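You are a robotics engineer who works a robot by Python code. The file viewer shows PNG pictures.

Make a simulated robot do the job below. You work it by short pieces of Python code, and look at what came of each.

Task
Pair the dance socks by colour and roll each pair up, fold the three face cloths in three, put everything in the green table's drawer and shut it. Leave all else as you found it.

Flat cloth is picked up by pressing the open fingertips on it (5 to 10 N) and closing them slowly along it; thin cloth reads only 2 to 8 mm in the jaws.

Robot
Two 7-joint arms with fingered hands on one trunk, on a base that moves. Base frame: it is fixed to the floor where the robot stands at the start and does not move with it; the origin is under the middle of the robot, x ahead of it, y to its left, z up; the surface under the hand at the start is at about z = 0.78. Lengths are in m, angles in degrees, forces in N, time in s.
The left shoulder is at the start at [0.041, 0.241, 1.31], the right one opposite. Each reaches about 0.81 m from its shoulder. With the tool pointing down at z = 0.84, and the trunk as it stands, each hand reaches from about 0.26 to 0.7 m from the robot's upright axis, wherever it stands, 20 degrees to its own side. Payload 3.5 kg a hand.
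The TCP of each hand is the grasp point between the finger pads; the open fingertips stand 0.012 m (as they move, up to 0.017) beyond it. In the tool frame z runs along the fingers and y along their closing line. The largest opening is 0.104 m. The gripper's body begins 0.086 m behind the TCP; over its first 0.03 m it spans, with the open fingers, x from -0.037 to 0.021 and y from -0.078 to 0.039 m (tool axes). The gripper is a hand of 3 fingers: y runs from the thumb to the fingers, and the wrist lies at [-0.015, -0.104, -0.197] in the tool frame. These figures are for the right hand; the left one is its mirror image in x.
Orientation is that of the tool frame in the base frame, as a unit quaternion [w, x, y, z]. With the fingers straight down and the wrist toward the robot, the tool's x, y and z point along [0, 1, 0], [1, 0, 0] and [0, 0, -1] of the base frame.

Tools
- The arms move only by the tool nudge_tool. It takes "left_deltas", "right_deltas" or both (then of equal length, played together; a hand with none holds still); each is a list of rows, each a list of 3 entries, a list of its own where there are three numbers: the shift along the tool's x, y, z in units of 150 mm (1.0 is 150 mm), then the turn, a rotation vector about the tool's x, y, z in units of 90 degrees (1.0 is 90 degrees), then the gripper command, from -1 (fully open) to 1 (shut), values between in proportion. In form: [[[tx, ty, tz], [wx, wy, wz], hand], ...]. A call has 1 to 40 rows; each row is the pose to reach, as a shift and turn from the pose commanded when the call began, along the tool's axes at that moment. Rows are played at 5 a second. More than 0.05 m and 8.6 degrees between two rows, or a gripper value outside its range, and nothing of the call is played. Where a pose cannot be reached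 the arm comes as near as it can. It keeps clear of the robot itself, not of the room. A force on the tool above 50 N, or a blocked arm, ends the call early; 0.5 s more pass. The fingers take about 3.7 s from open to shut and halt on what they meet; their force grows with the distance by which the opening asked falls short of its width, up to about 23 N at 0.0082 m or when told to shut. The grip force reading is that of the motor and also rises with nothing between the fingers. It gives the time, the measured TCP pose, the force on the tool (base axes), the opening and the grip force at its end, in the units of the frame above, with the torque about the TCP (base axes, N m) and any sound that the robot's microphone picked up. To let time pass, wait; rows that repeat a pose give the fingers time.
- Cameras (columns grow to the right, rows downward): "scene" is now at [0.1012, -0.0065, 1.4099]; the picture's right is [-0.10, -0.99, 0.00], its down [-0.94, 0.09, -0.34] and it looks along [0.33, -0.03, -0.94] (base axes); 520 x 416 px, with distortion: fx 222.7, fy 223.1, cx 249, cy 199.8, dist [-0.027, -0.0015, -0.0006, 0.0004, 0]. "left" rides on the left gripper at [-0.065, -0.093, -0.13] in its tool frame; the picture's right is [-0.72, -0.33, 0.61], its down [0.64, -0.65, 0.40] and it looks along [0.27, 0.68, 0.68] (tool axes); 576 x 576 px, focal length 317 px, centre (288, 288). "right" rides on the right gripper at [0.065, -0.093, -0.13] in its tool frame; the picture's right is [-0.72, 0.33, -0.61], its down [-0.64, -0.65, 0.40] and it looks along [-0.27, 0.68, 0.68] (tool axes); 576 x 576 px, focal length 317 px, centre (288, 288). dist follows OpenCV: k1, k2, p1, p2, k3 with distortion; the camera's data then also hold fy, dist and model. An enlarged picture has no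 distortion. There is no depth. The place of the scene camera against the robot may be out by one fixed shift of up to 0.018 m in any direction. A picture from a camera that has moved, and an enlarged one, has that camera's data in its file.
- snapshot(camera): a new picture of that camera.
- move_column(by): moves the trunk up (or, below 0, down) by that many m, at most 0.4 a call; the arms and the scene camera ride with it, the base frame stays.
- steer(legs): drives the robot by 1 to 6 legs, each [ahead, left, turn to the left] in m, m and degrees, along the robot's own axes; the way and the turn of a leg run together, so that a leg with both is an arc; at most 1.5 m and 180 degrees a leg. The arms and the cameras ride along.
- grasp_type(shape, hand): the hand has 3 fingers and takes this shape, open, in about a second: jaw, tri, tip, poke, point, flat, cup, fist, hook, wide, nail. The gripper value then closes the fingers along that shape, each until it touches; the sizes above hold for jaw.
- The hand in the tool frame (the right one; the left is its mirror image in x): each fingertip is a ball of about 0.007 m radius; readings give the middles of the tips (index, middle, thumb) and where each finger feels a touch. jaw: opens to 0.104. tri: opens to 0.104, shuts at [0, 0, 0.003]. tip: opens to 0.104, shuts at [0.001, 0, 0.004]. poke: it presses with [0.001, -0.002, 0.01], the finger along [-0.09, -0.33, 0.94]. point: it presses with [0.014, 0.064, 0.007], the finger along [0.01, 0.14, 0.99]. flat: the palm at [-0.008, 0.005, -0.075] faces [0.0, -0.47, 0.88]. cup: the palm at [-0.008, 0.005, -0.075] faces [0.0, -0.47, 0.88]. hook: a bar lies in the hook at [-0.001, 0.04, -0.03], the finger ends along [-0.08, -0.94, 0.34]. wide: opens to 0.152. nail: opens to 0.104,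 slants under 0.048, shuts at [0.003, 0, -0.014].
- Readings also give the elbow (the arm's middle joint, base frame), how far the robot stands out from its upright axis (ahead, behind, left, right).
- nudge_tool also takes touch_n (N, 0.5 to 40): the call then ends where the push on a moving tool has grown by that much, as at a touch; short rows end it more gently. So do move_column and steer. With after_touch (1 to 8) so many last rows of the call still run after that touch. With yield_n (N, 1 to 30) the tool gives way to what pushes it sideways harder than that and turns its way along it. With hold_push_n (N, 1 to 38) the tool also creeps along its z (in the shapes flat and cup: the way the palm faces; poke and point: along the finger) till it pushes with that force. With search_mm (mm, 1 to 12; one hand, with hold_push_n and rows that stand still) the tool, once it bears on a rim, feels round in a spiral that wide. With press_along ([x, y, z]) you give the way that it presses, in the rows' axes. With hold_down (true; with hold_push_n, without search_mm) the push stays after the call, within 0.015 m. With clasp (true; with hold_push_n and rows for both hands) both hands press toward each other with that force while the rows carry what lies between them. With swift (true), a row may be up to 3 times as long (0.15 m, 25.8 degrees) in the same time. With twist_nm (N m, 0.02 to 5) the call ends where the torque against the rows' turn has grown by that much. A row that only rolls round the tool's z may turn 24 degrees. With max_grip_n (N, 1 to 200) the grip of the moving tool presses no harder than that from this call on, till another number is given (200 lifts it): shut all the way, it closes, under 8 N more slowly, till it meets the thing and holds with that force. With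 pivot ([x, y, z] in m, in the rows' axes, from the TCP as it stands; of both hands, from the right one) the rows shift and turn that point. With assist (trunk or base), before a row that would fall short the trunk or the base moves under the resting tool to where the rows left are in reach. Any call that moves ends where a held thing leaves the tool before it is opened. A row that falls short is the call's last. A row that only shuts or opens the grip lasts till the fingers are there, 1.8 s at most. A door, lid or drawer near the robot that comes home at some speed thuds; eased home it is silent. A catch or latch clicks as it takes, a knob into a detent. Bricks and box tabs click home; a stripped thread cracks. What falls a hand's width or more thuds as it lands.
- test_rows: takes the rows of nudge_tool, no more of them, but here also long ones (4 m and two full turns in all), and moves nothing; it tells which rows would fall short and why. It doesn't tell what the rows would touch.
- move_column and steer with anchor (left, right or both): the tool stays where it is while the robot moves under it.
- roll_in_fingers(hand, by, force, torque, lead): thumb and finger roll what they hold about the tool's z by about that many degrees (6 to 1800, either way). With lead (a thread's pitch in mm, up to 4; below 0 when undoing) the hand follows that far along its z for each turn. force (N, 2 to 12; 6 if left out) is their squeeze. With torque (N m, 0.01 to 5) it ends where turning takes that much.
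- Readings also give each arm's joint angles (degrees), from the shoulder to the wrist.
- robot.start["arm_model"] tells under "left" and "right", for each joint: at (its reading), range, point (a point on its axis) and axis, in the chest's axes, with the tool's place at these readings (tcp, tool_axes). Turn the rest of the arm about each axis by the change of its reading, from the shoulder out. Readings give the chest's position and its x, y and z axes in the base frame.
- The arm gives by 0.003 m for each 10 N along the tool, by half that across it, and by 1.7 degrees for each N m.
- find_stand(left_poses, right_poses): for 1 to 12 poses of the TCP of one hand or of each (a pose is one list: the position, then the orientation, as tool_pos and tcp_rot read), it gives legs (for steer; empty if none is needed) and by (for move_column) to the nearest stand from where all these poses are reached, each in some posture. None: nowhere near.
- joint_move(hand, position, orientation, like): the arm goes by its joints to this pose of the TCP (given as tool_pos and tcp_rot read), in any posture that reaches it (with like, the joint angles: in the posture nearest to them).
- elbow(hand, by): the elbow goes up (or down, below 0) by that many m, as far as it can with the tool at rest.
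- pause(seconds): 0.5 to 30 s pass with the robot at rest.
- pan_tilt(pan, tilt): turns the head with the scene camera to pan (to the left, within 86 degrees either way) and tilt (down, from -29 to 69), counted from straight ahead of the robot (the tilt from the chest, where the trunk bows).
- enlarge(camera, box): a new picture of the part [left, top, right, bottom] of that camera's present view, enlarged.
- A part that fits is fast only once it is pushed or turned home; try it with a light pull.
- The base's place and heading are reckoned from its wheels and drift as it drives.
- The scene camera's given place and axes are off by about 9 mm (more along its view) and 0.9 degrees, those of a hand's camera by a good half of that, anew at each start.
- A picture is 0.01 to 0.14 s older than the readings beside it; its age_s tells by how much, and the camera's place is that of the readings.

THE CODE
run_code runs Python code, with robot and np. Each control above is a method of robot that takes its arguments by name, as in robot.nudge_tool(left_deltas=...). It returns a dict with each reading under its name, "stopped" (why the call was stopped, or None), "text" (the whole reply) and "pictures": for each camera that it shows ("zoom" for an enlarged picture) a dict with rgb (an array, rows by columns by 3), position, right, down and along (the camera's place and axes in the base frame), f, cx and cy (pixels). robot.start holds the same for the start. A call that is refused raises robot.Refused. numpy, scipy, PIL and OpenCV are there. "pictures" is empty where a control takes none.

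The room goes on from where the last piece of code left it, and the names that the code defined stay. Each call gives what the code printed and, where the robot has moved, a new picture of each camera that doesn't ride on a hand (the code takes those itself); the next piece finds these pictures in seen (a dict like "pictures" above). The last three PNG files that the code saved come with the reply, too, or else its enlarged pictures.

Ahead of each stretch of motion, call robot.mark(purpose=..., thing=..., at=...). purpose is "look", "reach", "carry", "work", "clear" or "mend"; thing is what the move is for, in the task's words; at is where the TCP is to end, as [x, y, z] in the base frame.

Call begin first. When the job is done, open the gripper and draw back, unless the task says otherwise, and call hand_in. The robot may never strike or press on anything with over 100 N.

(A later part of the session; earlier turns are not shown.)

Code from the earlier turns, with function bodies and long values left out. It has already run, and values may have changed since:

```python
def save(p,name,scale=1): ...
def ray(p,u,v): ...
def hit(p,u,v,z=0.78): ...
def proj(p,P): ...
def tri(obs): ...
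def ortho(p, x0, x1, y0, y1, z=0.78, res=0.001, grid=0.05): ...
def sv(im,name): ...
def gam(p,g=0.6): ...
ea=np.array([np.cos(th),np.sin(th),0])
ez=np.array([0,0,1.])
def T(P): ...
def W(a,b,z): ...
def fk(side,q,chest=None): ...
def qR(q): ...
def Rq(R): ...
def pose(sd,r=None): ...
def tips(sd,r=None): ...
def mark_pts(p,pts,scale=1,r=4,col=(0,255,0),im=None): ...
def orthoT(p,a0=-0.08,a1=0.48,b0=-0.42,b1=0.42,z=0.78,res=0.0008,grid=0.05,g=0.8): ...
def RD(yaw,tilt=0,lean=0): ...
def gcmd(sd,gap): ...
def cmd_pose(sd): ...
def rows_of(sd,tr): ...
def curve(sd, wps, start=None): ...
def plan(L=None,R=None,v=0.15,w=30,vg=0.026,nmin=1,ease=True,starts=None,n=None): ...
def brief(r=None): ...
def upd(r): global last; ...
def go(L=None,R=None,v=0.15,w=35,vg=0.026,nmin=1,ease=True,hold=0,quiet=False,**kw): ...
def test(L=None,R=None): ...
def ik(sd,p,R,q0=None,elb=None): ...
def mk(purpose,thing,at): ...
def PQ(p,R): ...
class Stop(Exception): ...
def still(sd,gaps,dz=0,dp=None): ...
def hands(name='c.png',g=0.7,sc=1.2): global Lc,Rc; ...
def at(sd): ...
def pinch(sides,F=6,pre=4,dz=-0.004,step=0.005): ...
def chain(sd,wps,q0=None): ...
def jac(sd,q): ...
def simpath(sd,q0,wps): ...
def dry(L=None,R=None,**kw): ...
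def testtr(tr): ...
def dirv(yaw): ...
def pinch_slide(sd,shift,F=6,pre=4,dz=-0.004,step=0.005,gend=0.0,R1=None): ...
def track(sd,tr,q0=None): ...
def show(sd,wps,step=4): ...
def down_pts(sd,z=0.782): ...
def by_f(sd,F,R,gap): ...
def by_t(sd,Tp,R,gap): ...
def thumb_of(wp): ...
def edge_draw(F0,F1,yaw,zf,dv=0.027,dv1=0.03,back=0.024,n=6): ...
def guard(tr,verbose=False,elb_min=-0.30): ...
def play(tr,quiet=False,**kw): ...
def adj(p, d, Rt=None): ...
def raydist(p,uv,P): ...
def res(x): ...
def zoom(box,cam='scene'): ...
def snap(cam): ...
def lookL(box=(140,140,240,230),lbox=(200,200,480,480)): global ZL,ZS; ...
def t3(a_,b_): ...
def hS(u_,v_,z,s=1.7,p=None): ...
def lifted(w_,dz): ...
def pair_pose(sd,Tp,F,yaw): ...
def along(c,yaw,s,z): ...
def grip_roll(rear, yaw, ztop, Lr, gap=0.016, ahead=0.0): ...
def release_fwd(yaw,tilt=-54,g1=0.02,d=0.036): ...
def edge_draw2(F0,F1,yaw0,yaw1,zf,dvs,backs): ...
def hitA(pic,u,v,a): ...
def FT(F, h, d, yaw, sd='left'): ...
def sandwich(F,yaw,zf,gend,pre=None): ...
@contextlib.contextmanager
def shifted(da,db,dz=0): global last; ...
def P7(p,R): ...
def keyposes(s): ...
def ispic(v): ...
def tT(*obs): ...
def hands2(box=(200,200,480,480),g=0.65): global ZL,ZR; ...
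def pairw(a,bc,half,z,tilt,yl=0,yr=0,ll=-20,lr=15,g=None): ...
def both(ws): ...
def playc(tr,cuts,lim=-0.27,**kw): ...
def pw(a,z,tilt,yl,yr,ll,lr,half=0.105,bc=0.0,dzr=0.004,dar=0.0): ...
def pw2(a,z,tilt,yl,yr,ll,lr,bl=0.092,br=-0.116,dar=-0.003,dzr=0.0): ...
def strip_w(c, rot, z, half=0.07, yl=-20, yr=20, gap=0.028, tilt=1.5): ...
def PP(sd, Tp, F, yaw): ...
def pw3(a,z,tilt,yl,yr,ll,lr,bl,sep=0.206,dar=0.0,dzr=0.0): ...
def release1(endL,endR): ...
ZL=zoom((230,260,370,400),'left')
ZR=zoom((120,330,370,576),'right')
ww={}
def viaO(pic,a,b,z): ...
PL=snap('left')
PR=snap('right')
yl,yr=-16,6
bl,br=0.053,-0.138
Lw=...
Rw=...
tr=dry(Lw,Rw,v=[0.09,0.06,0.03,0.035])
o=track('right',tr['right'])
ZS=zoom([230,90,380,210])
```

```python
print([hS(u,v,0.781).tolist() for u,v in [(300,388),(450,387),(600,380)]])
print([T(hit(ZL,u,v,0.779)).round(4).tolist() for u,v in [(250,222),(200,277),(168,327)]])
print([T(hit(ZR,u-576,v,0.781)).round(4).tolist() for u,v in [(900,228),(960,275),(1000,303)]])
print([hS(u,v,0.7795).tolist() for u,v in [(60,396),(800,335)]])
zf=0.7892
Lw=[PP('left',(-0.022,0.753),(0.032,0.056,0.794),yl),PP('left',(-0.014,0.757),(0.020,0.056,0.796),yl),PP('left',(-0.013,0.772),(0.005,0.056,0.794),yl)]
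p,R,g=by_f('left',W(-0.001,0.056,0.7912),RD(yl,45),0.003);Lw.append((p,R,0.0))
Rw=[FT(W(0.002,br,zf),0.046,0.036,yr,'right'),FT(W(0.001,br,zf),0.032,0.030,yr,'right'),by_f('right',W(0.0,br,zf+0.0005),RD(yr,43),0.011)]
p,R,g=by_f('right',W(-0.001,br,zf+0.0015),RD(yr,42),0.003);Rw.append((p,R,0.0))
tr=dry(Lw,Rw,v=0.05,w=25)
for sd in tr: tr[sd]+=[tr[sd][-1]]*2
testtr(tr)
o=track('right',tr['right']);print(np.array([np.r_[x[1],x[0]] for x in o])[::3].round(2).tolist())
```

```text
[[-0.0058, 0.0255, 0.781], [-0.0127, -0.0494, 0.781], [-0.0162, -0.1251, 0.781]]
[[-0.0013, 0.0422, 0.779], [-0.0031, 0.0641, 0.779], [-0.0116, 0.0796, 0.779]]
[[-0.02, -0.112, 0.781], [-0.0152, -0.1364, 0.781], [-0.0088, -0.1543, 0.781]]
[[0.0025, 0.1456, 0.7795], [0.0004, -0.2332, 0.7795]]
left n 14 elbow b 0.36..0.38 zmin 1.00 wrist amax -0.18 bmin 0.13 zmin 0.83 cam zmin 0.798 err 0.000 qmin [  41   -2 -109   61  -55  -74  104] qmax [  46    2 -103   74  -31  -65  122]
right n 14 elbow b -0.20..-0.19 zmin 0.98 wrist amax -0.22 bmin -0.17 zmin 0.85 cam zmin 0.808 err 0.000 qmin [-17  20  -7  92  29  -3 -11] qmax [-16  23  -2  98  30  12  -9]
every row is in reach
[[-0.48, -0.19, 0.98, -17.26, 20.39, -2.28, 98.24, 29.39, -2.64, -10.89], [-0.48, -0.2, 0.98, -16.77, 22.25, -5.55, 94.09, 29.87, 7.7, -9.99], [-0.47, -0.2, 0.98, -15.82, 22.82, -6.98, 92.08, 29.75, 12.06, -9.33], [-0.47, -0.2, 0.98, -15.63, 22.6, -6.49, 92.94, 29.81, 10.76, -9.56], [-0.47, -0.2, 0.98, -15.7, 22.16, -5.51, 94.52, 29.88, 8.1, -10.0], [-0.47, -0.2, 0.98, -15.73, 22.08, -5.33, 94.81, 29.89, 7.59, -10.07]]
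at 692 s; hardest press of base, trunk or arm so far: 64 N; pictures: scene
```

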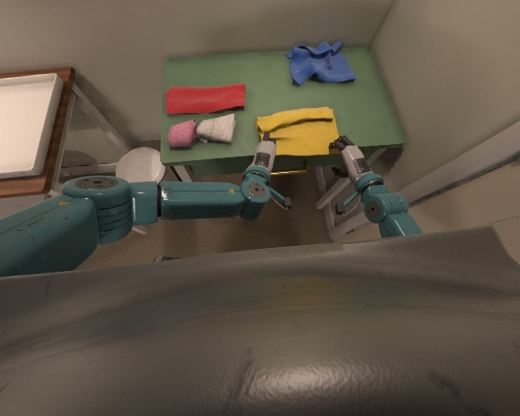

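```python
Lw=[PP('left',(-0.037,0.752),(0.015,0.056,0.7892),yl),PP('left',(-0.015,0.757),(0.018,0.056,0.795),yl),PP('left',(-0.013,0.772),(0.005,0.056,0.794),yl)]
p,R,g=by_f('left',W(-0.001,0.056,0.7912),RD(yl,45),0.003);Lw.append((p,R,0.0))
tr=dry(Lw,Rw,v=0.04,w=25)
for sd in tr: tr[sd]+=[tr[sd][-1]]*2
playc(tr,[],max_grip_n=14)
hands2((180,180,500,500),g=0.8)
ZS=zoom([230,90,380,210]);save(gam(ZS,0.8),'a.png',1.7)
```

```text
left n 14 elbow b 0.36..0.38 zmin 1.00 wrist amax -0.18 bmin 0.13 zmin 0.83 cam zmin 0.797 err 0.000 qmin [  41   -2 -109   61  -55  -74  103] qmax [  46    2 -103   75  -30  -66  122]
right n 14 elbow b -0.20..-0.19 zmin 0.98 wrist amax -0.22 bmin -0.17 zmin 0.85 cam zmin 0.809 err 0.000 qmin [-17  20  -7  92  29  -3 -11] qmax [-16  23  -2  98  30  12  -9]
elbow -0.196 [-16, 22, -5, 95, 30, 7, -10]
t 695.9 stopped: None
  l T [-0.0092  0.0565  0.7875] yaw -16 zt [ 0.68 -0.19 -0.71] F [1.6, 1.4, 0.4] gap 0.0069 gf 13.9 elb [-0.24  0.37  0.99] q [39, 0, -103, 68, -54, -70, 114]
  r T [-0.0106 -0.1364  0.7869] yaw 6 zt [ 0.66  0.07 -0.75] F [-0.5, 1.1, 0.4] gap 0.0 gf 13.3 elb [-0.47 -0.2   0.98] q [-16, 22, -5, 95, 30, 7, -10]
   > left_mean force: [1.67, 1.29, 0.04]
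   > right_mean force: [0.23, 1.45, 1.82]
   > left joints allow a turn about the tool's z of: [120.0, -30.0]
   > right joints allow a turn about the tool's z of: [20.0, -280.0]
   > hardest press of base, trunk or arm so far: 64 N
   > stops so far: 2
at 696 s; hardest press of base, trunk or arm so far: 64 N; pictures: scene, c.png, a.png
```

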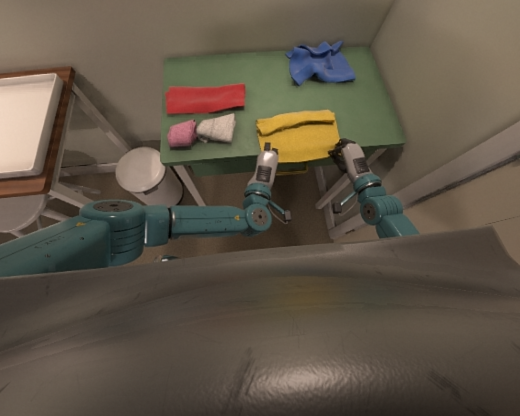

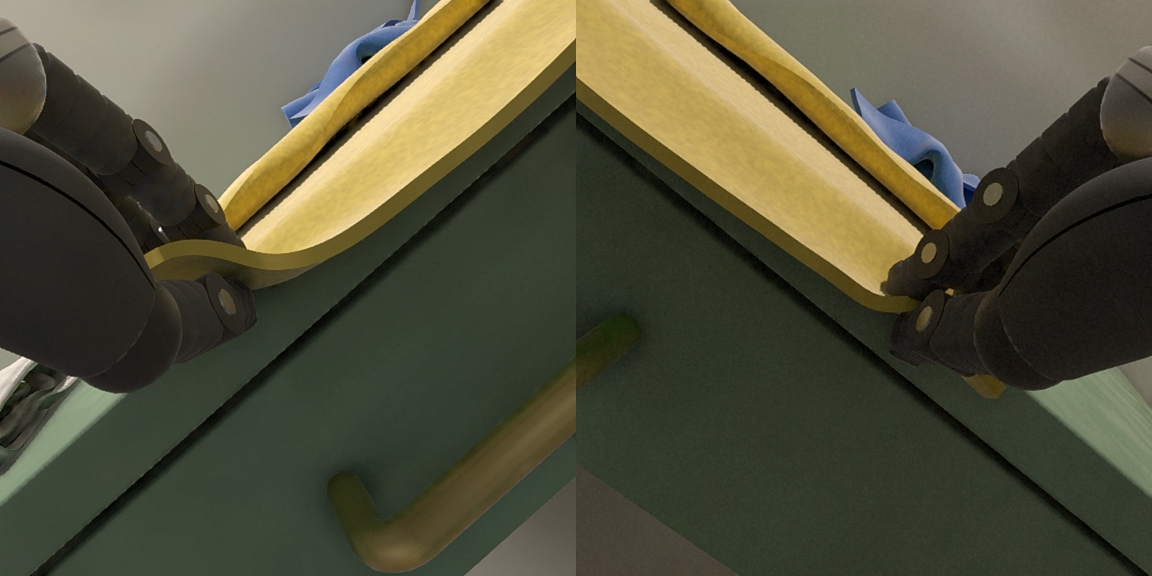

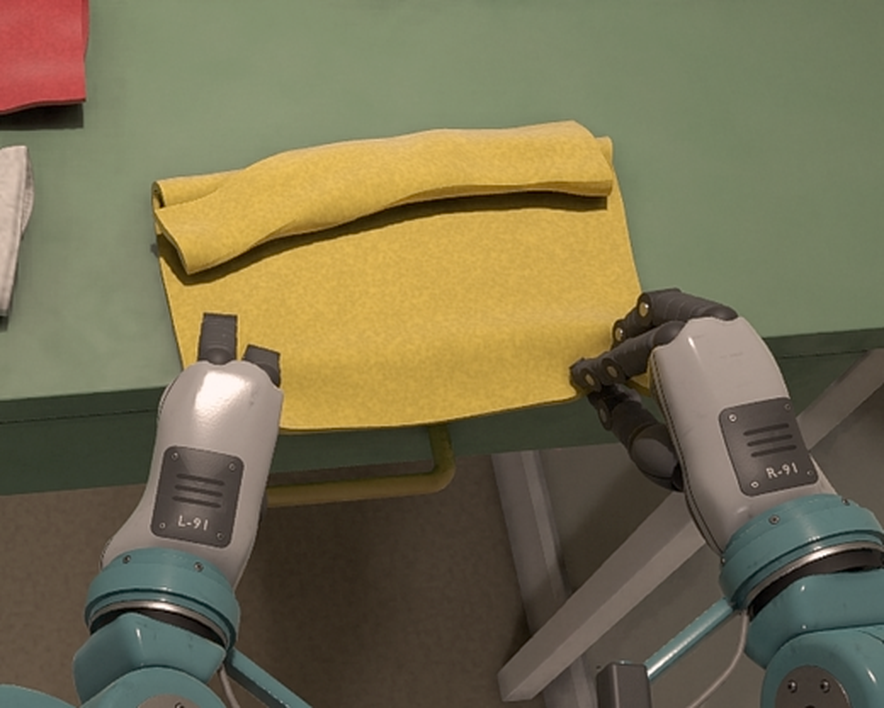

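```python
sp=0.194
ws=[pw3(-0.004,0.82,34,-16,6,0,0,0.057,0.193),pw3(0.002,0.865,24,-15,6,0,0,0.057,0.193,0,0.002),pw3(0.005,0.96,16,-13,5,-5,2,0.062,sp,0,0.006),pw3(-0.003,1.028,13,-11,4,-8,5,0.066,sp,0,0.008),pw3(-0.022,1.030,12,-11,4,-8,5,0.067,sp,0,0.008)]
Lw,Rw=both(ws)
tr=dry(Lw,Rw,v=[0.07,0.09,0.12,0.10,0.04],w=22);testtr(tr)
o=track('right',tr['right']);print(np.array([np.r_[x[1],x[0]] for x in o])[::2].round(2).tolist())
```

```text
left n 17 elbow b 0.37..0.40 zmin 1.00 wrist amax -0.14 bmin 0.12 zmin 0.87 cam zmin 0.825 err 0.000 qmin [  40    1 -102   71  -51  -98   72] qmax [ 62   6 -71 115  13 -69 111]
right n 17 elbow b -0.21..-0.17 zmin 0.96 wrist amax -0.15 bmin -0.17 zmin 0.88 cam zmin 0.831 err 0.000 qmin [-16  16  -4  97  22 -99 -11] qmax [ 16  24  11 140  33   3  13]
every row is in reach
[[-0.47, -0.19, 0.98, -16.08, 21.21, -3.61, 97.43, 29.68, 3.06, -10.55], [-0.47, -0.18, 0.97, -15.86, 17.82, 2.13, 106.58, 27.84, -13.96, -10.94], [-0.46, -0.17, 0.97, -12.64, 15.57, 6.12, 115.46, 23.93, -34.03, -7.79], [-0.44, -0.17, 0.96, -7.8, 16.38, 7.67, 122.84, 22.27, -51.42, -3.2], [-0.4, -0.19, 0.96, -1.19, 18.64, 8.38, 129.01, 23.12, -67.4, 1.71], [-0.36, -0.2, 0.97, 6.67, 21.15, 8.72, 132.89, 25.88, -81.35, 6.25], [-0.33, -0.21, 0.98, 14.52, 23.23, 9.56, 135.81, 30.08, -92.99, 10.63], [-0.32, -0.21, 0.99, 16.0, 23.7, 10.21, 137.45, 31.82, -97.04, 12.36], [-0.33, -0.21, 0.98, 14.66, 23.87, 11.36, 139.89, 32.72, -98.73, 13.02]]
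at 696 s; hardest press of base, trunk or arm so far: 64 N; pictures: scene
```

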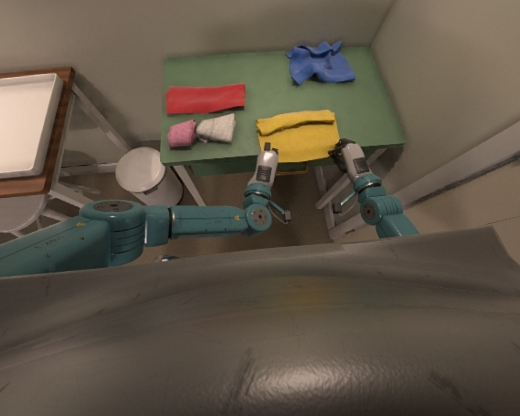

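```python
playc(tr,[4],lim=-0.24)
hands()
ZS=zoom([170,40,420,240]);save(gam(ZS,0.7),'a.png',1.7)
```

```text
elbow -0.176 [-15, 17, 4, 111, 26, -24, -10]
elbow -0.204 [15, 22, 12, 140, 32, -100, 12]
t 700.4 stopped: None
  l T [-0.0221  0.0672  1.0298] yaw -13 zt [ 0.18 -0.18 -0.97] F [1.5, -0.3, -0.4] gap 0.0063 gf 13.0 elb [-0.15  0.39  1.08] q [60, 4, -70, 115, 12, -98, 72]
  r T [-0.0223 -0.1267  1.0376] yaw 5 zt [ 0.2   0.1  -0.97] F [0.4, 0.6, -0.7] gap 0.0 gf 13.8 elb [-0.32 -0.2   0.98] q [15, 22, 12, 140, 32, -100, 12]
   > left joints allow a turn about the tool's z of: [240.0, -20.0]
   > right joints allow a turn about the tool's z of: [30.0, -230.0]
   > hardest press of base, trunk or arm so far: 64 N
   > stops so far: 2
at 701 s; hardest press of base, trunk or arm so far: 64 N; pictures: scene, c.png, a.png
```

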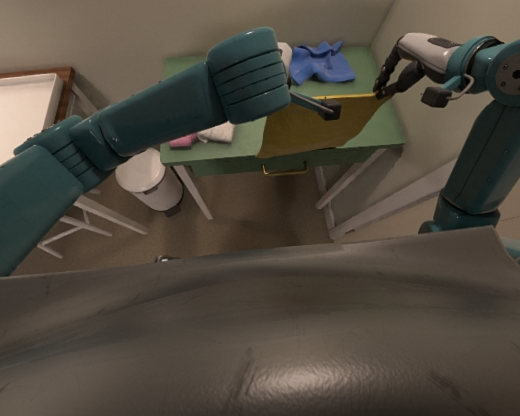

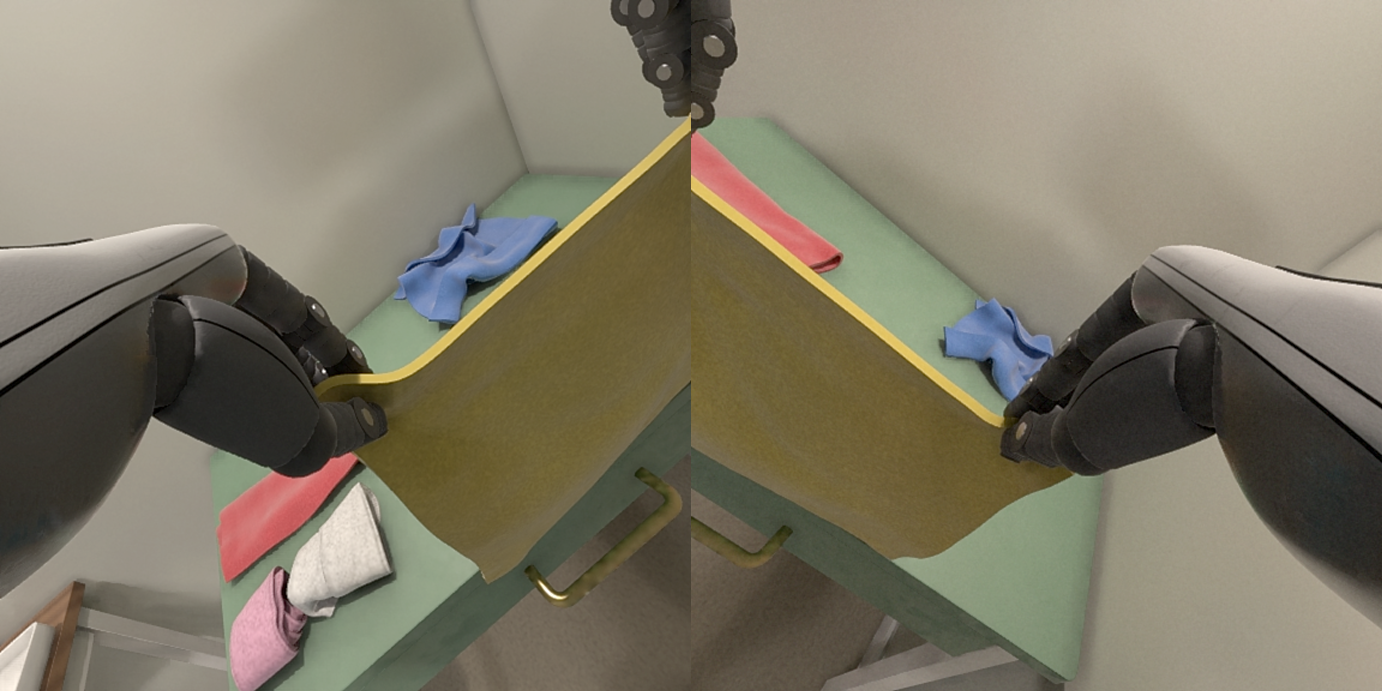

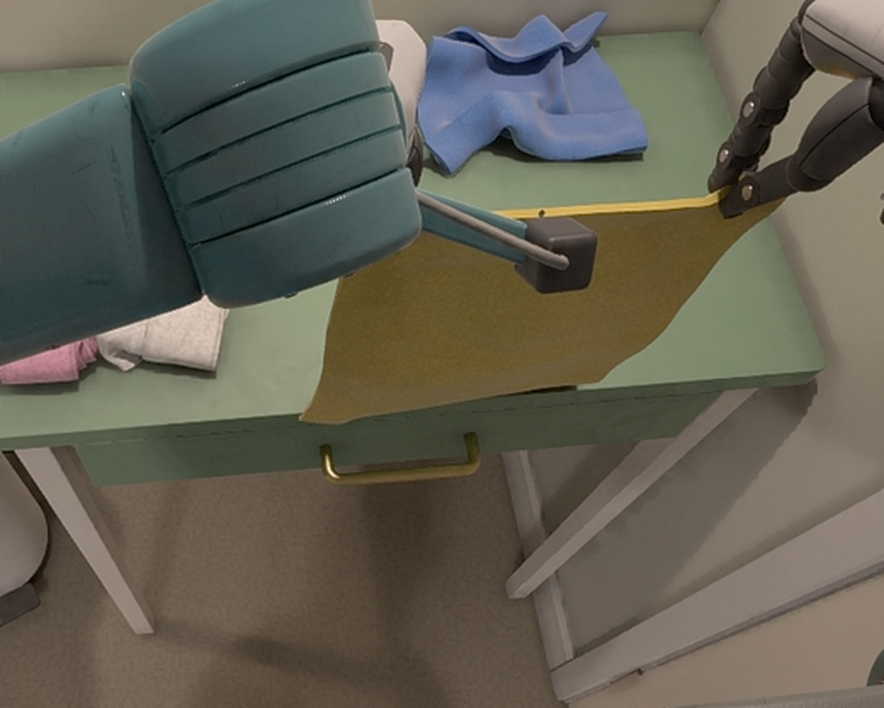

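```python
ws=[pw3(-0.040,1.030,8,-11,4,-8,5,0.067,sp,0,0.012),pw3(-0.045,1.008,8,-11,4,-8,5,0.067,sp,0,0.006)]
Lw,Rw=both(ws)
tr=dry(Lw,Rw,v=[0.04,0.04]);testtr(tr)
playc(tr,[])
hands()
ZS=zoom([170,40,420,240]);save(gam(ZS,0.7),'a.png',1.7)
```

```text
left n 7 elbow b 0.38..0.39 zmin 1.07 wrist amax -0.16 bmin 0.13 zmin 1.18 cam zmin 1.131 err 0.000 qmin [  57    3  -71  115   13 -103   72] qmax [  60    4  -69  116   16 -100   73]
right n 7 elbow b -0.21..-0.20 zmin 0.98 wrist amax -0.17 bmin -0.17 zmin 1.19 cam zmin 1.135 err 0.000 qmin [  10   22   12  141   32 -107   12] qmax [  17   24   13  142   35 -101   14]
every row is in reach
elbow -0.237 [9, 29, 10, 142, 35, -96, 18]
t 702.8 stopped: None
  l T [-0.0451  0.0668  1.0077] yaw -12 zt [ 0.11 -0.16 -0.98] F [0.8, -0.6, 0.7] gap 0.0061 gf 13.7 elb [-0.16  0.39  1.07] q [57, 4, -71, 116, 14, -101, 73]
  r T [-0.0454 -0.1272  1.014 ] yaw 5 zt [ 0.13  0.1  -0.99] F [0.3, 0.9, -0.6] gap 0.0 gf 14.4 elb [-0.35 -0.24  0.99] q [9, 29, 10, 142, 35, -96, 18]
   > left joints allow a turn about the tool's z of: [240.0, -20.0]
   > right joints allow a turn about the tool's z of: [10.0, -230.0]
   > hardest press of base, trunk or arm so far: 64 N
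   > stops so far: 2
at 704 s; hardest press of base, trunk or arm so far: 64 N; pictures: scene, c.png, a.png
```

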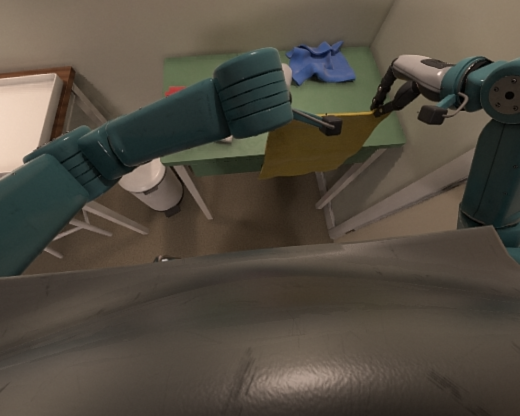

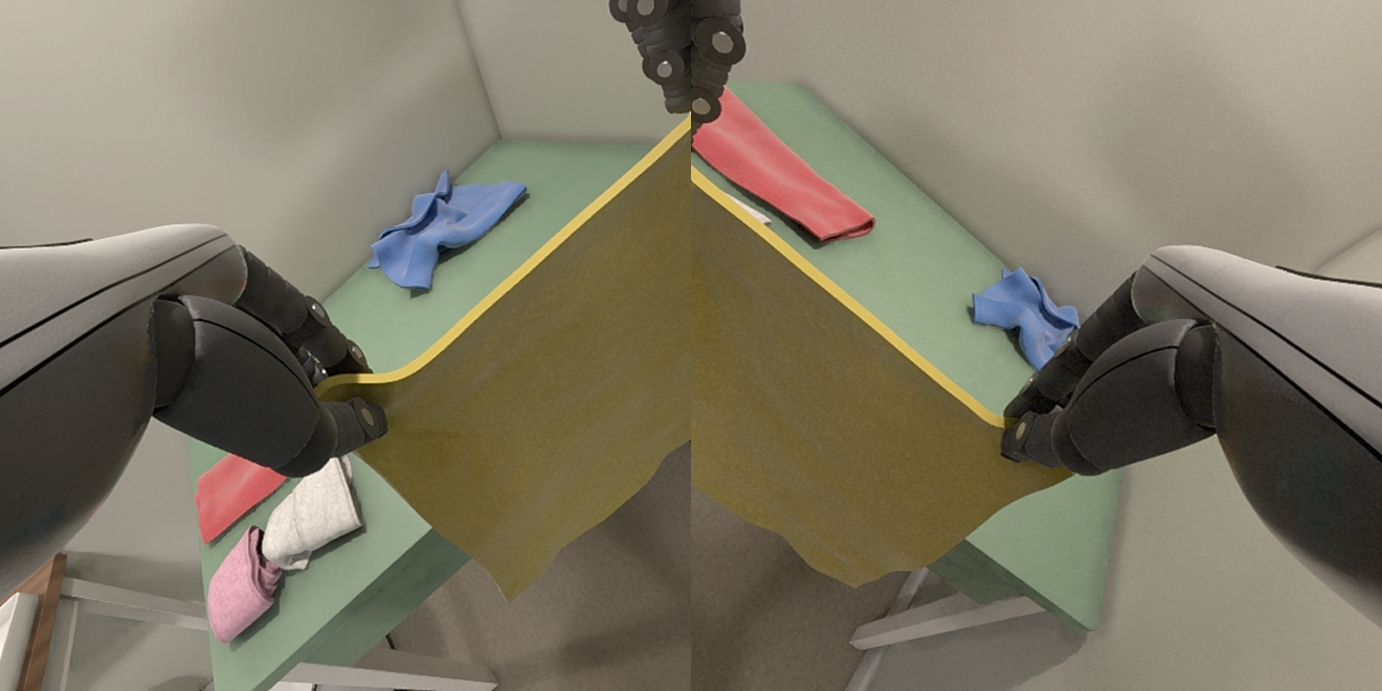

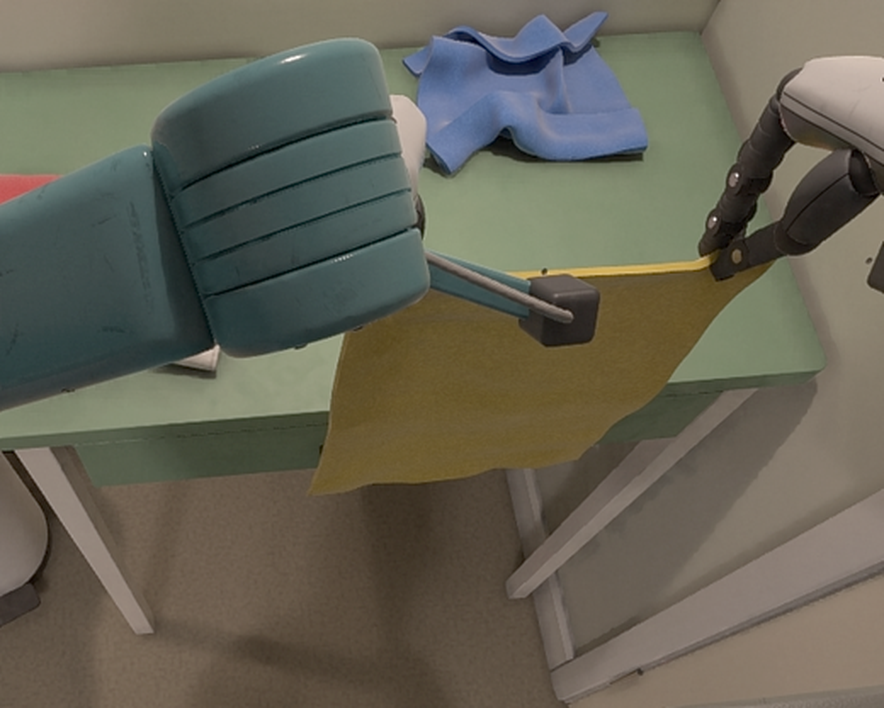

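```python
ws=[pw3(-0.02,0.997,8,-11,4,-8,5,0.067,sp,0,0.008),pw3(0.04,0.972,7,-13,4,-8,4,0.067,sp,0.0,0.008),pw3(0.11,0.922,7,-16,4,-9,4,0.067,sp,0.0,0.009),pw3(0.180,0.872,8,-18,4,-11,4,0.067,sp,0.0,0.010),pw3(0.178,0.858,10,-18,4,-11,4,0.067,sp,0.0,0.008)]
Lw,Rw=both(ws)
tr=dry(Lw,Rw,v=[0.06,0.09,0.10,0.09,0.04]);testtr(tr)
o=track('right',tr['right']);print(np.array([np.r_[x[1],x[0]] for x in o])[::3].round(2).tolist())
mk('work','yellow face cloth',W(0.178,0.067,0.858))
playc(tr,[])
ZS=zoom([200,60,380,204]);sv(orthoT(ZS,a0=-0.08,a1=0.27,b0=-0.27,b1=0.23,z=0.783,res=0.0005),'a.png')
```

```text
left n 18 elbow b 0.33..0.40 zmin 1.07 wrist amax 0.07 bmin 0.13 zmin 1.03 cam zmin 0.980 err 0.000 qmin [  57   -8  -71   38   14 -100   37] qmax [ 64   5 -67 115  34 -33  73]
right n 18 elbow b -0.24..-0.18 zmin 0.99 wrist amax 0.05 bmin -0.17 zmin 1.04 cam zmin 0.982 err 0.000 qmin [  9  18  -9  75  25 -96   0] qmax [ 36  29  10 141  35 -55  18]
every row is in reach
[[-0.35, -0.24, 0.99, 9.19, 29.22, 9.54, 140.58, 34.89, -95.96, 17.83], [-0.33, -0.23, 0.99, 14.05, 28.38, 4.5, 131.87, 31.63, -91.94, 15.91], [-0.3, -0.22, 1.0, 20.55, 26.57, -1.17, 118.91, 28.14, -85.92, 12.85], [-0.28, -0.2, 1.0, 25.47, 23.86, -4.99, 104.41, 25.8, -76.77, 8.93], [-0.24, -0.19, 1.01, 32.6, 20.58, -8.08, 86.86, 24.68, -66.62, 4.29], [-0.23, -0.18, 1.02, 35.83, 18.43, -9.31, 75.41, 24.64, -58.02, 0.83]]
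elbow -0.176 [34, 18, -10, 75, 24, -54, 1]
t 709.8 stopped: None
  l T [0.1778 0.0683 0.858 ] yaw -20 zt [ 0.1  -0.24 -0.97] F [1.0, -0.5, 0.1] gap 0.0061 gf 14.1 elb [-0.14  0.33  1.12] q [68, -6, -85, 38, 40, -30, 49]
  r T [ 0.1785 -0.1269  0.8668] yaw 5 zt [ 0.17  0.08 -0.98] F [0.3, 1.8, -0.6] gap 0.0 gf 14.7 elb [-0.23 -0.18  1.01] q [34, 18, -10, 75, 24, -54, 1]
   > left joints allow a turn about the tool's z of: [10.0, -30.0]
   > right joints allow a turn about the tool's z of: [100.0, -60.0]
   > hardest press of base, trunk or arm so far: 64 N
   > stops so far: 2
at 710 s; hardest press of base, trunk or arm so far: 64 N; pictures: scene, a.png
```

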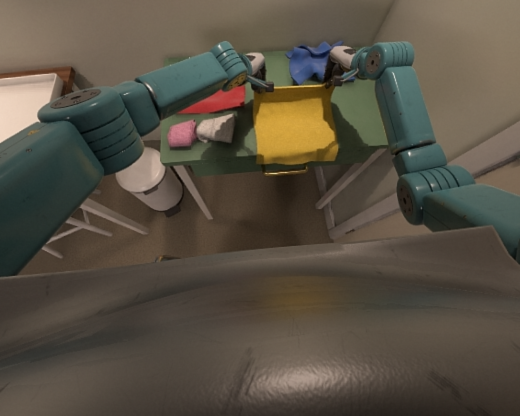

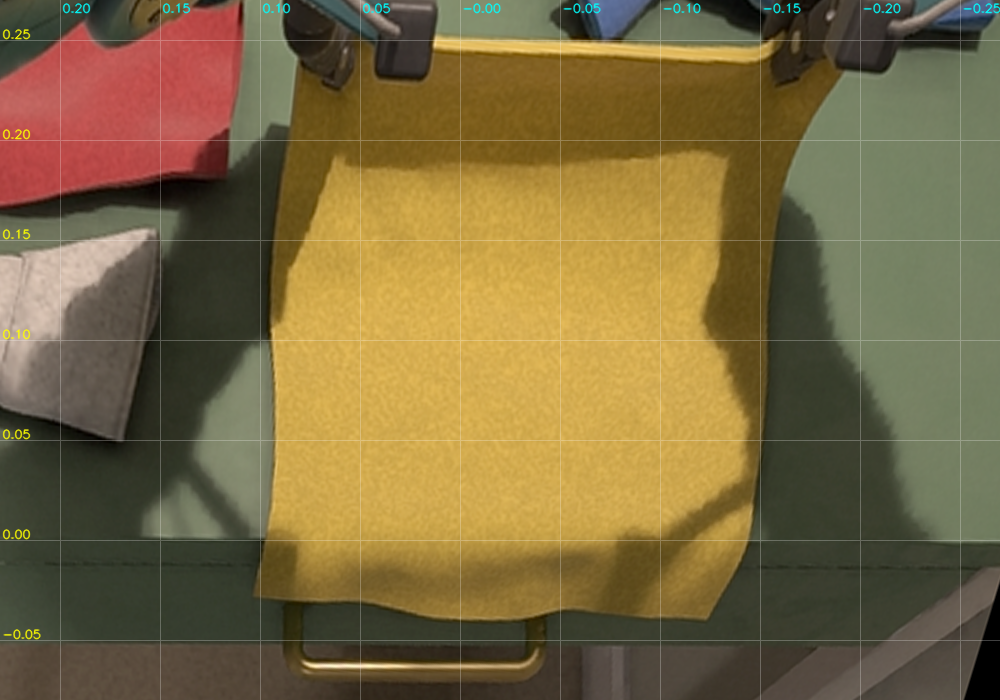

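```python
ws=[pw3(0.183,0.889,9,-18,4,-11,4,0.067,sp,0.008,0.016),pw3(0.176,0.872,12,-17,4,-10,4,0.067,sp,0.004,0.011)]
Lw,Rw=both(ws)
tr=dry(Lw,Rw,v=[0.05,0.05])
playc(tr,[])
ZS=zoom([200,60,380,204]);sv(orthoT(ZS,a0=-0.08,a1=0.27,b0=-0.27,b1=0.23,z=0.783,res=0.0005),'a.png')
```

```text
left n 8 elbow b 0.34..0.35 zmin 1.12 wrist amax 0.07 bmin 0.16 zmin 1.04 cam zmin 0.987 err 0.000 qmin [ 68  -6 -85  39  31 -34  48] qmax [ 71  -4 -84  46  43 -31  58]
right n 8 elbow b -0.18..-0.18 zmin 1.01 wrist amax 0.06 bmin -0.17 zmin 1.05 cam zmin 0.991 err 0.000 qmin [ 34  19 -10  76  24 -61   1] qmax [ 39  19  -9  78  25 -55   2]
elbow -0.179 [34, 19, -9, 78, 25, -55, 1]
t 711.9 stopped: None
  l T [0.1762 0.0674 0.872 ] yaw -19 zt [ 0.15 -0.22 -0.96] F [0.6, 0.2, 0.2] gap 0.0061 gf 13.9 elb [-0.13  0.35  1.11] q [68, -4, -84, 46, 30, -34, 58]
  r T [ 0.1795 -0.127   0.8834] yaw 5 zt [ 0.2   0.08 -0.98] F [0.4, 1.0, -0.5] gap 0.0 gf 13.8 elb [-0.24 -0.18  1.01] q [34, 19, -9, 78, 25, -55, 1]
   > left joints allow a turn about the tool's z of: [10.0, -40.0]
   > right joints allow a turn about the tool's z of: [110.0, -70.0]
   > hardest press of base, trunk or arm so far: 64 N
   > stops so far: 2
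at 712 s; hardest press of base, trunk or arm so far: 64 N; pictures: scene, a.png
```

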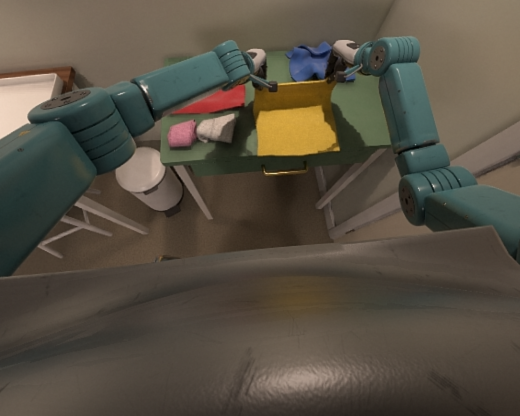

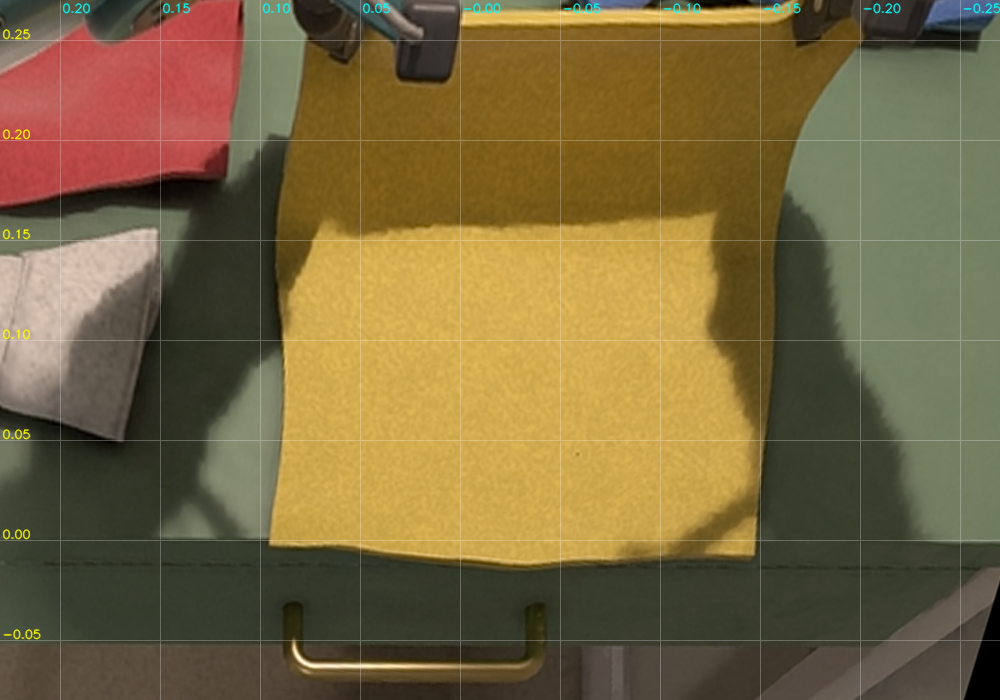

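```python
ws=[pw3(0.160,0.858,17,-14,4,-8,4,0.067,sp,-0.002,0.008),pw3(0.135,0.837,21,-10,4,-5,3,0.067,sp,-0.008,0.004),pw3(0.113,0.810,22,-7,4,-3,2,0.067,sp,-0.012,0.0)]
Lw,Rw=both(ws)
tr=dry(Lw,Rw,v=0.07,w=25);testtr(tr)
playc(tr,[])
hands2((130,130,576,576),g=0.8)
ZS=zoom([200,60,380,204]);sv(orthoT(ZS,a0=-0.08,a1=0.27,b0=-0.27,b1=0.23,z=0.788,res=0.0005),'a.png')
```

```text
left n 9 elbow b 0.34..0.36 zmin 1.05 wrist amax 0.05 bmin 0.11 zmin 0.95 cam zmin 0.899 err 0.000 qmin [ 52  -5 -86  48 -14 -53  62] qmax [ 67  -2 -83  59  25 -35  90]
right n 9 elbow b -0.18..-0.18 zmin 0.97 wrist amax 0.03 bmin -0.17 zmin 0.95 cam zmin 0.898 err 0.000 qmin [ 10  18  -9  80  20 -54   1] qmax [ 32  20  -5  90  24 -34   2]
every row is in reach
elbow -0.178 [10, 18, -5, 90, 20, -34, 1]
t 714.2 stopped: None
  l T [0.1131 0.0665 0.8105] yaw -8 zt [ 0.36 -0.1  -0.93] F [0.6, 0.7, -0.2] gap 0.0029 gf 13.6 elb [-0.18  0.34  1.05] q [53, -5, -86, 57, -13, -53, 91]
  r T [ 0.1016 -0.1272  0.8092] yaw 5 zt [ 0.37  0.06 -0.93] F [0.0, 0.7, -0.9] gap 0.0 gf 13.9 elb [-0.35 -0.18  0.97] q [10, 18, -5, 90, 20, -34, 1]
   > left joints allow a turn about the tool's z of: [90.0, -30.0]
   > right joints allow a turn about the tool's z of: [20.0, -190.0]
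   > hardest press of base, trunk or arm so far: 64 N
   > stops so far: 2
at 714 s; hardest press of base, trunk or arm so far: 64 N; pictures: scene, c.png, a.png
```

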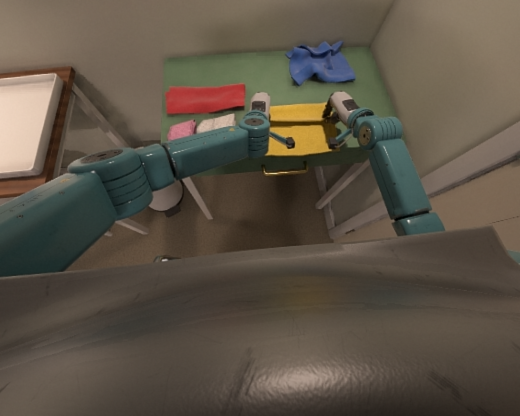

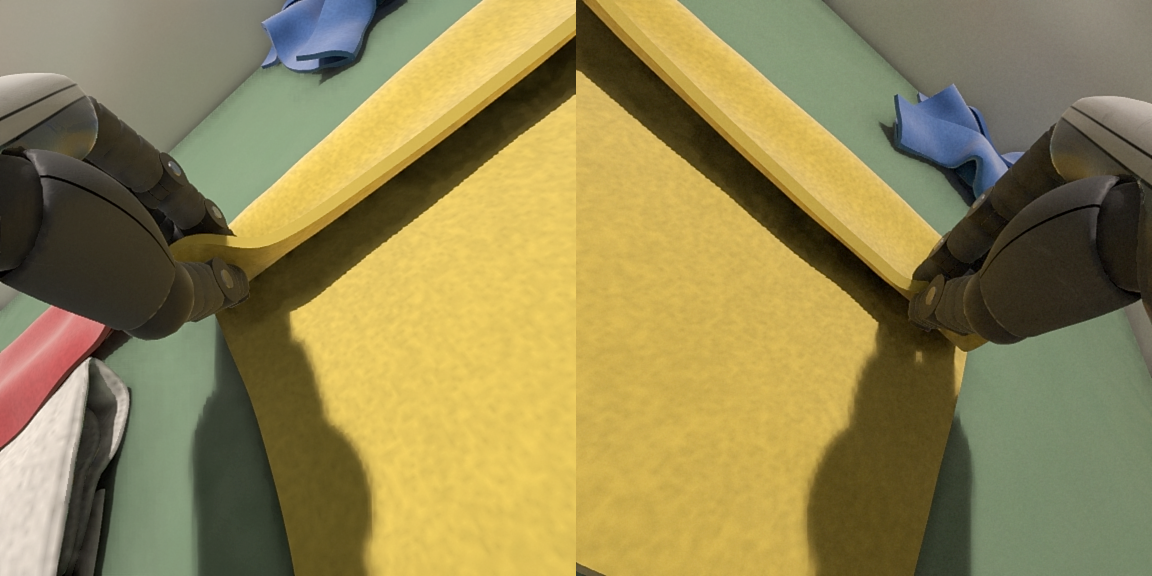

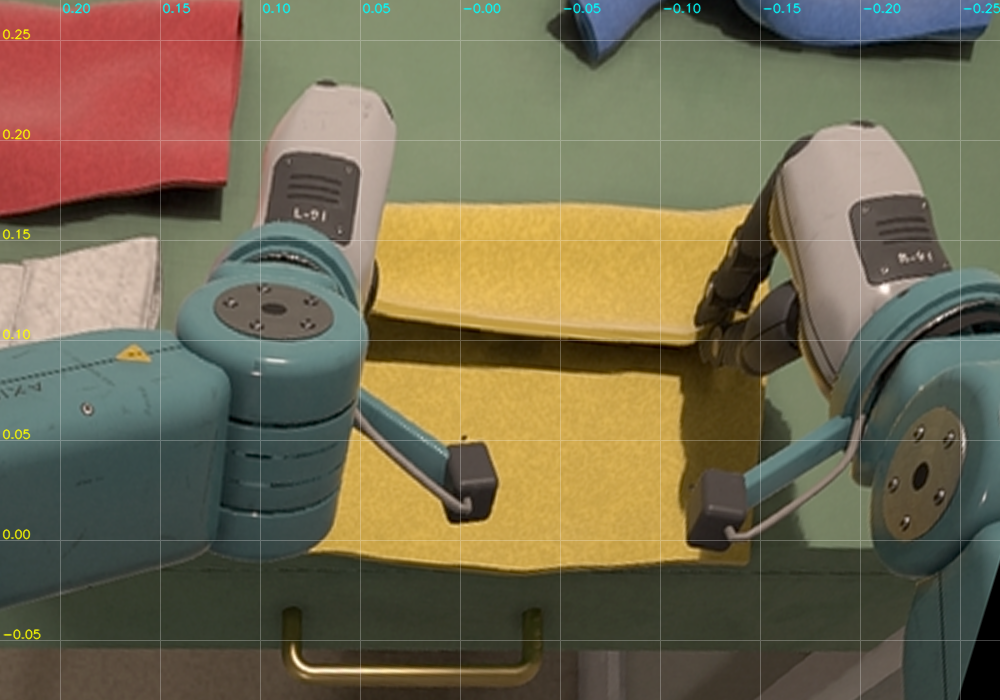

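```python
ww={}
for sd,s in (('left',1),('right',-1)):
    t_=tips(sd);F=(t_[0]+t_[1])/2;y=-8 if s>0 else 5
    ww[sd]=[by_f(sd,F-0.001*ea-0.002*ez,RD(y,13),0.016),by_f(sd,F-0.002*ea-0.004*ez,RD(y,4),0.046),by_f(sd,F-0.006*ea+0.02*ez,RD(y,8),0.052)]
mk('clear','yellow face cloth',W(0.08,0.067,0.83))
go(ww['left'],ww['right'],v=0.06,w=30,max_grip_n=200)
hands2((130,130,576,576),g=0.8)
ZS=zoom([200,60,380,204]);sv(orthoT(ZS,a0=-0.08,a1=0.27,b0=-0.27,b1=0.23,z=0.786,res=0.0005),'a.png')
```

```text
t 717.1 stopped: None
  l T [0.0804 0.0702 0.8278] yaw -8 zt [ 0.14 -0.02 -0.99] F [0.5, 0.8, 0.2] gap 0.0502 gf 0.0 elb [-0.16  0.35  1.07] q [58, -3, -85, 66, 8, -64, 76]
  r T [ 0.0657 -0.1325  0.8258] yaw 5 zt [ 0.14  0.01 -0.99] F [0.1, 0.9, -0.4] gap 0.051 gf 0.1 elb [-0.34 -0.19  0.97] q [11, 21, -5, 99, 19, -58, 4]
   > left joints allow a turn about the tool's z of: [50.0, -40.0]
   > right joints allow a turn about the tool's z of: [50.0, -170.0]
   > hardest press of base, trunk or arm so far: 64 N
   > stops so far: 2
at 717 s; hardest press of base, trunk or arm so far: 64 N; pictures: scene, c.png, a.png
```

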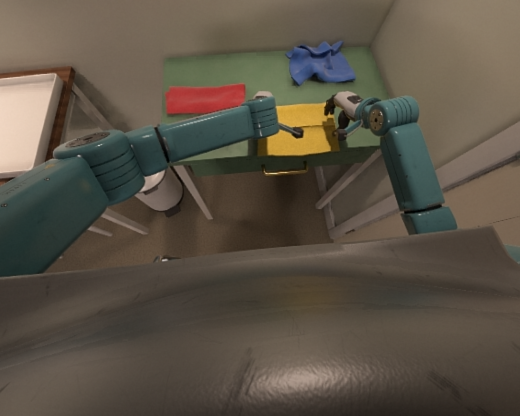

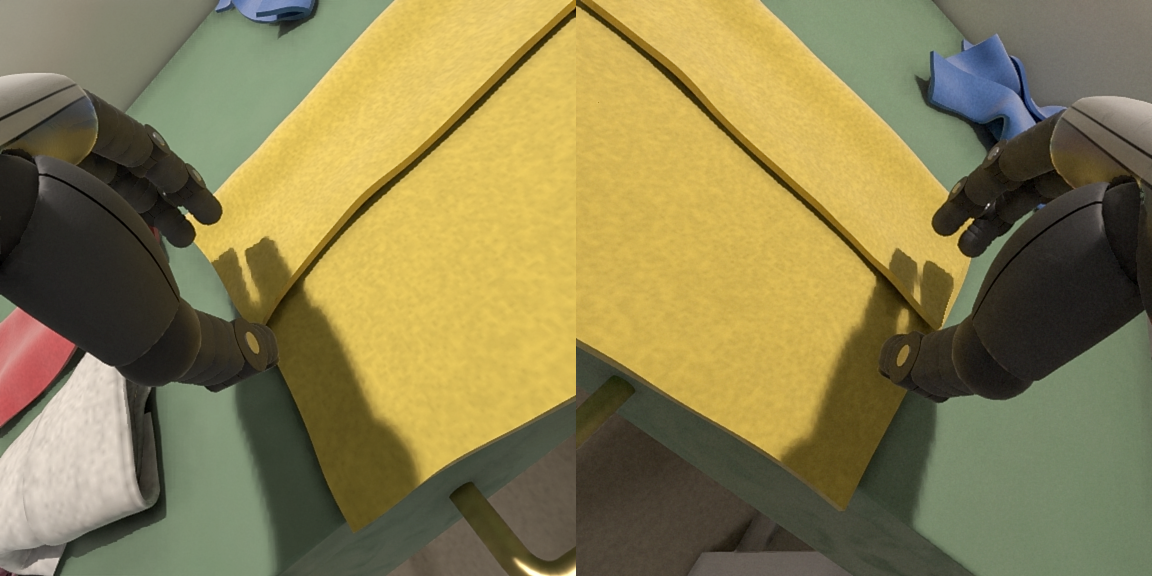

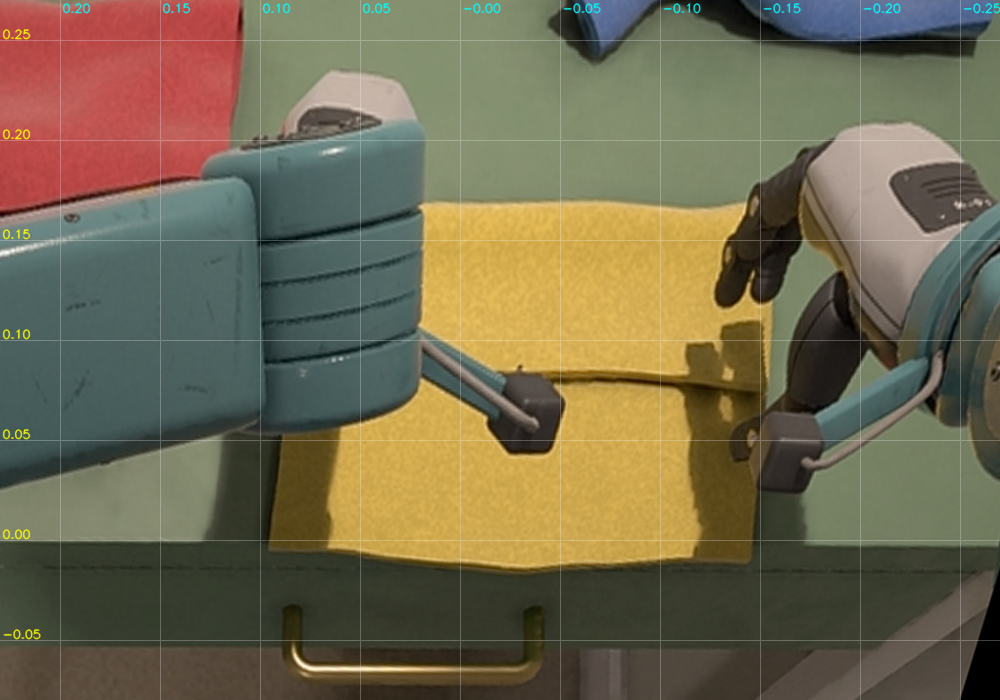

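```python
print(T(hit(ZL,355,531,0.781)).round(4),T(hit(ZR,843-576,511,0.781)).round(4))
def edge_grip(aL,bL,aR,bR,yl=-16,yr=6,zf=0.7892,gend=0.003,ztop=0.80):
    out={}
    for sd,a_,b_,y,tf in (('left',aL,bL,yl,46),('right',aR,bR,yr,42)):
        w=[FT(W(a_+0.004,b_,ztop+0.025),0.064,0.028,y,sd),FT(W(a_,b_,ztop),0.064,0.034,y,sd),FT(W(a_,b_,zf),0.064,0.034,y,sd),
           FT(W(0.004,b_,zf),0.050,0.037,y,sd),FT(W(0.002,b_,zf),0.031,0.032 if sd=='left' else 0.030,y,sd),by_f(sd,W(0.0,b_,zf+0.0005),RD(y,tf+1),gend+0.008)]
        p,R,g=by_f(sd,W(-0.001,b_,zf+0.0015),RD(y,tf),gend);w.append((p,R,0.0));out[sd]=w
    return out
ww=edge_grip(0.022,0.072,0.016,-0.126)
tr=dry(ww['left'],ww['right'],v=[0.09,0.06,0.03,0.035,0.05,0.05,0.05],w=25)
for sd in tr: tr[sd]+=[tr[sd][-1]]*2
testtr(tr)
o=track('right',tr['right']);print(np.array([np.r_[x[1],x[0]] for x in o])[::3].round(2).tolist())
```

```text
[-0.0033  0.091   0.781 ] [-0.0052 -0.1551  0.781 ]
left n 22 elbow b 0.36..0.41 zmin 0.99 wrist amax -0.06 bmin 0.11 zmin 0.84 cam zmin 0.800 err 0.000 qmin [  39   -1 -106   68  -56  -72   78] qmax [ 56   8 -86  89   5 -66 118]
right n 22 elbow b -0.19..-0.18 zmin 0.97 wrist amax -0.08 bmin -0.16 zmin 0.85 cam zmin 0.807 err 0.000 qmin [-17  19  -5  92  16 -56   1] qmax [  8  21   0 113  19  12   5]
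every row is in reach
[[-0.36, -0.19, 0.97, 7.93, 21.29, -4.58, 102.35, 18.52, -55.86, 4.69], [-0.44, -0.19, 0.97, -8.94, 20.6, -0.71, 112.41, 16.17, -40.82, 4.51], [-0.47, -0.19, 0.97, -15.16, 19.38, -0.7, 108.44, 15.73, -23.57, 2.4], [-0.47, -0.18, 0.97, -15.11, 18.99, -2.19, 102.25, 15.87, -14.95, 1.41], [-0.48, -0.18, 0.97, -17.11, 18.73, -3.63, 96.11, 15.84, 3.48, 0.73], [-0.47, -0.18, 0.97, -15.93, 18.57, -4.78, 91.95, 15.58, 11.86, 0.88], [-0.47, -0.18, 0.97, -15.92, 18.54, -4.27, 93.89, 15.69, 8.96, 0.76], [-0.47, -0.18, 0.97, -15.94, 18.52, -3.78, 95.7, 15.78, 6.02, 0.68]]
at 717 s; hardest press of base, trunk or arm so far: 64 N; pictures: scene
```

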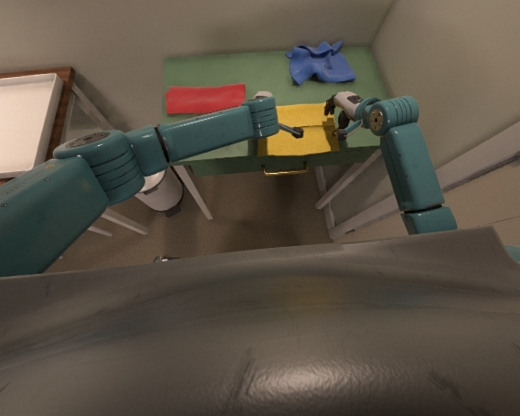

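```python
ww=edge_grip(0.022,0.069,0.018,-0.130)
tr=dry(ww['left'],ww['right'],v=[0.09,0.06,0.03,0.035,0.05,0.05,0.05],w=25)
for sd in tr: tr[sd]+=[tr[sd][-1]]*2
mk('reach','yellow face cloth',W(-0.009,0.07,0.787))
playc(tr,[],max_grip_n=14)
hands2((180,180,500,500),g=0.8)
ZS=zoom([200,60,380,204]);sv(orthoT(ZS,a0=-0.08,a1=0.27,b0=-0.27,b1=0.23,z=0.786,res=0.0005),'a.png')
```

```text
left n 22 elbow b 0.36..0.41 zmin 0.99 wrist amax -0.07 bmin 0.11 zmin 0.84 cam zmin 0.800 err 0.000 qmin [  39   -1 -106   67  -56  -72   78] qmax [ 56   8 -86  89   5 -66 118]
right n 22 elbow b -0.19..-0.18 zmin 0.97 wrist amax -0.08 bmin -0.17 zmin 0.85 cam zmin 0.807 err 0.000 qmin [-17  19  -5  92  17 -56   0] qmax [  8  22   0 112  19  12   5]
elbow -0.184 [-16, 19, -4, 95, 18, 6, 0]
t 722.5 stopped: None
  l T [-0.0104  0.0686  0.7883] yaw -16 zt [ 0.69 -0.2  -0.69] F [0.6, 1.5, 1.9] gap 0.0 gf 13.9 elb [-0.24  0.38  1.  ] q [40, 2, -105, 70, -55, -71, 116]
  r T [-0.011  -0.1281  0.7873] yaw 6 zt [ 0.67  0.07 -0.74] F [-0.6, 1.8, 0.5] gap 0.0 gf 14.7 elb [-0.47 -0.18  0.97] q [-16, 19, -4, 95, 18, 6, 0]
   > left_mean force: [1.19, 1.92, 2.09]
   > right_mean force: [-0.3, 1.57, 0.73]
   > left joints allow a turn about the tool's z of: [120.0, -30.0]
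   > right joints allow a turn about the tool's z of: [20.0, -280.0]
   > hardest press of base, trunk or arm so far: 64 N
   > stops so far: 2
at 723 s; hardest press of base, trunk or arm so far: 64 N; pictures: scene, c.png, a.png
```

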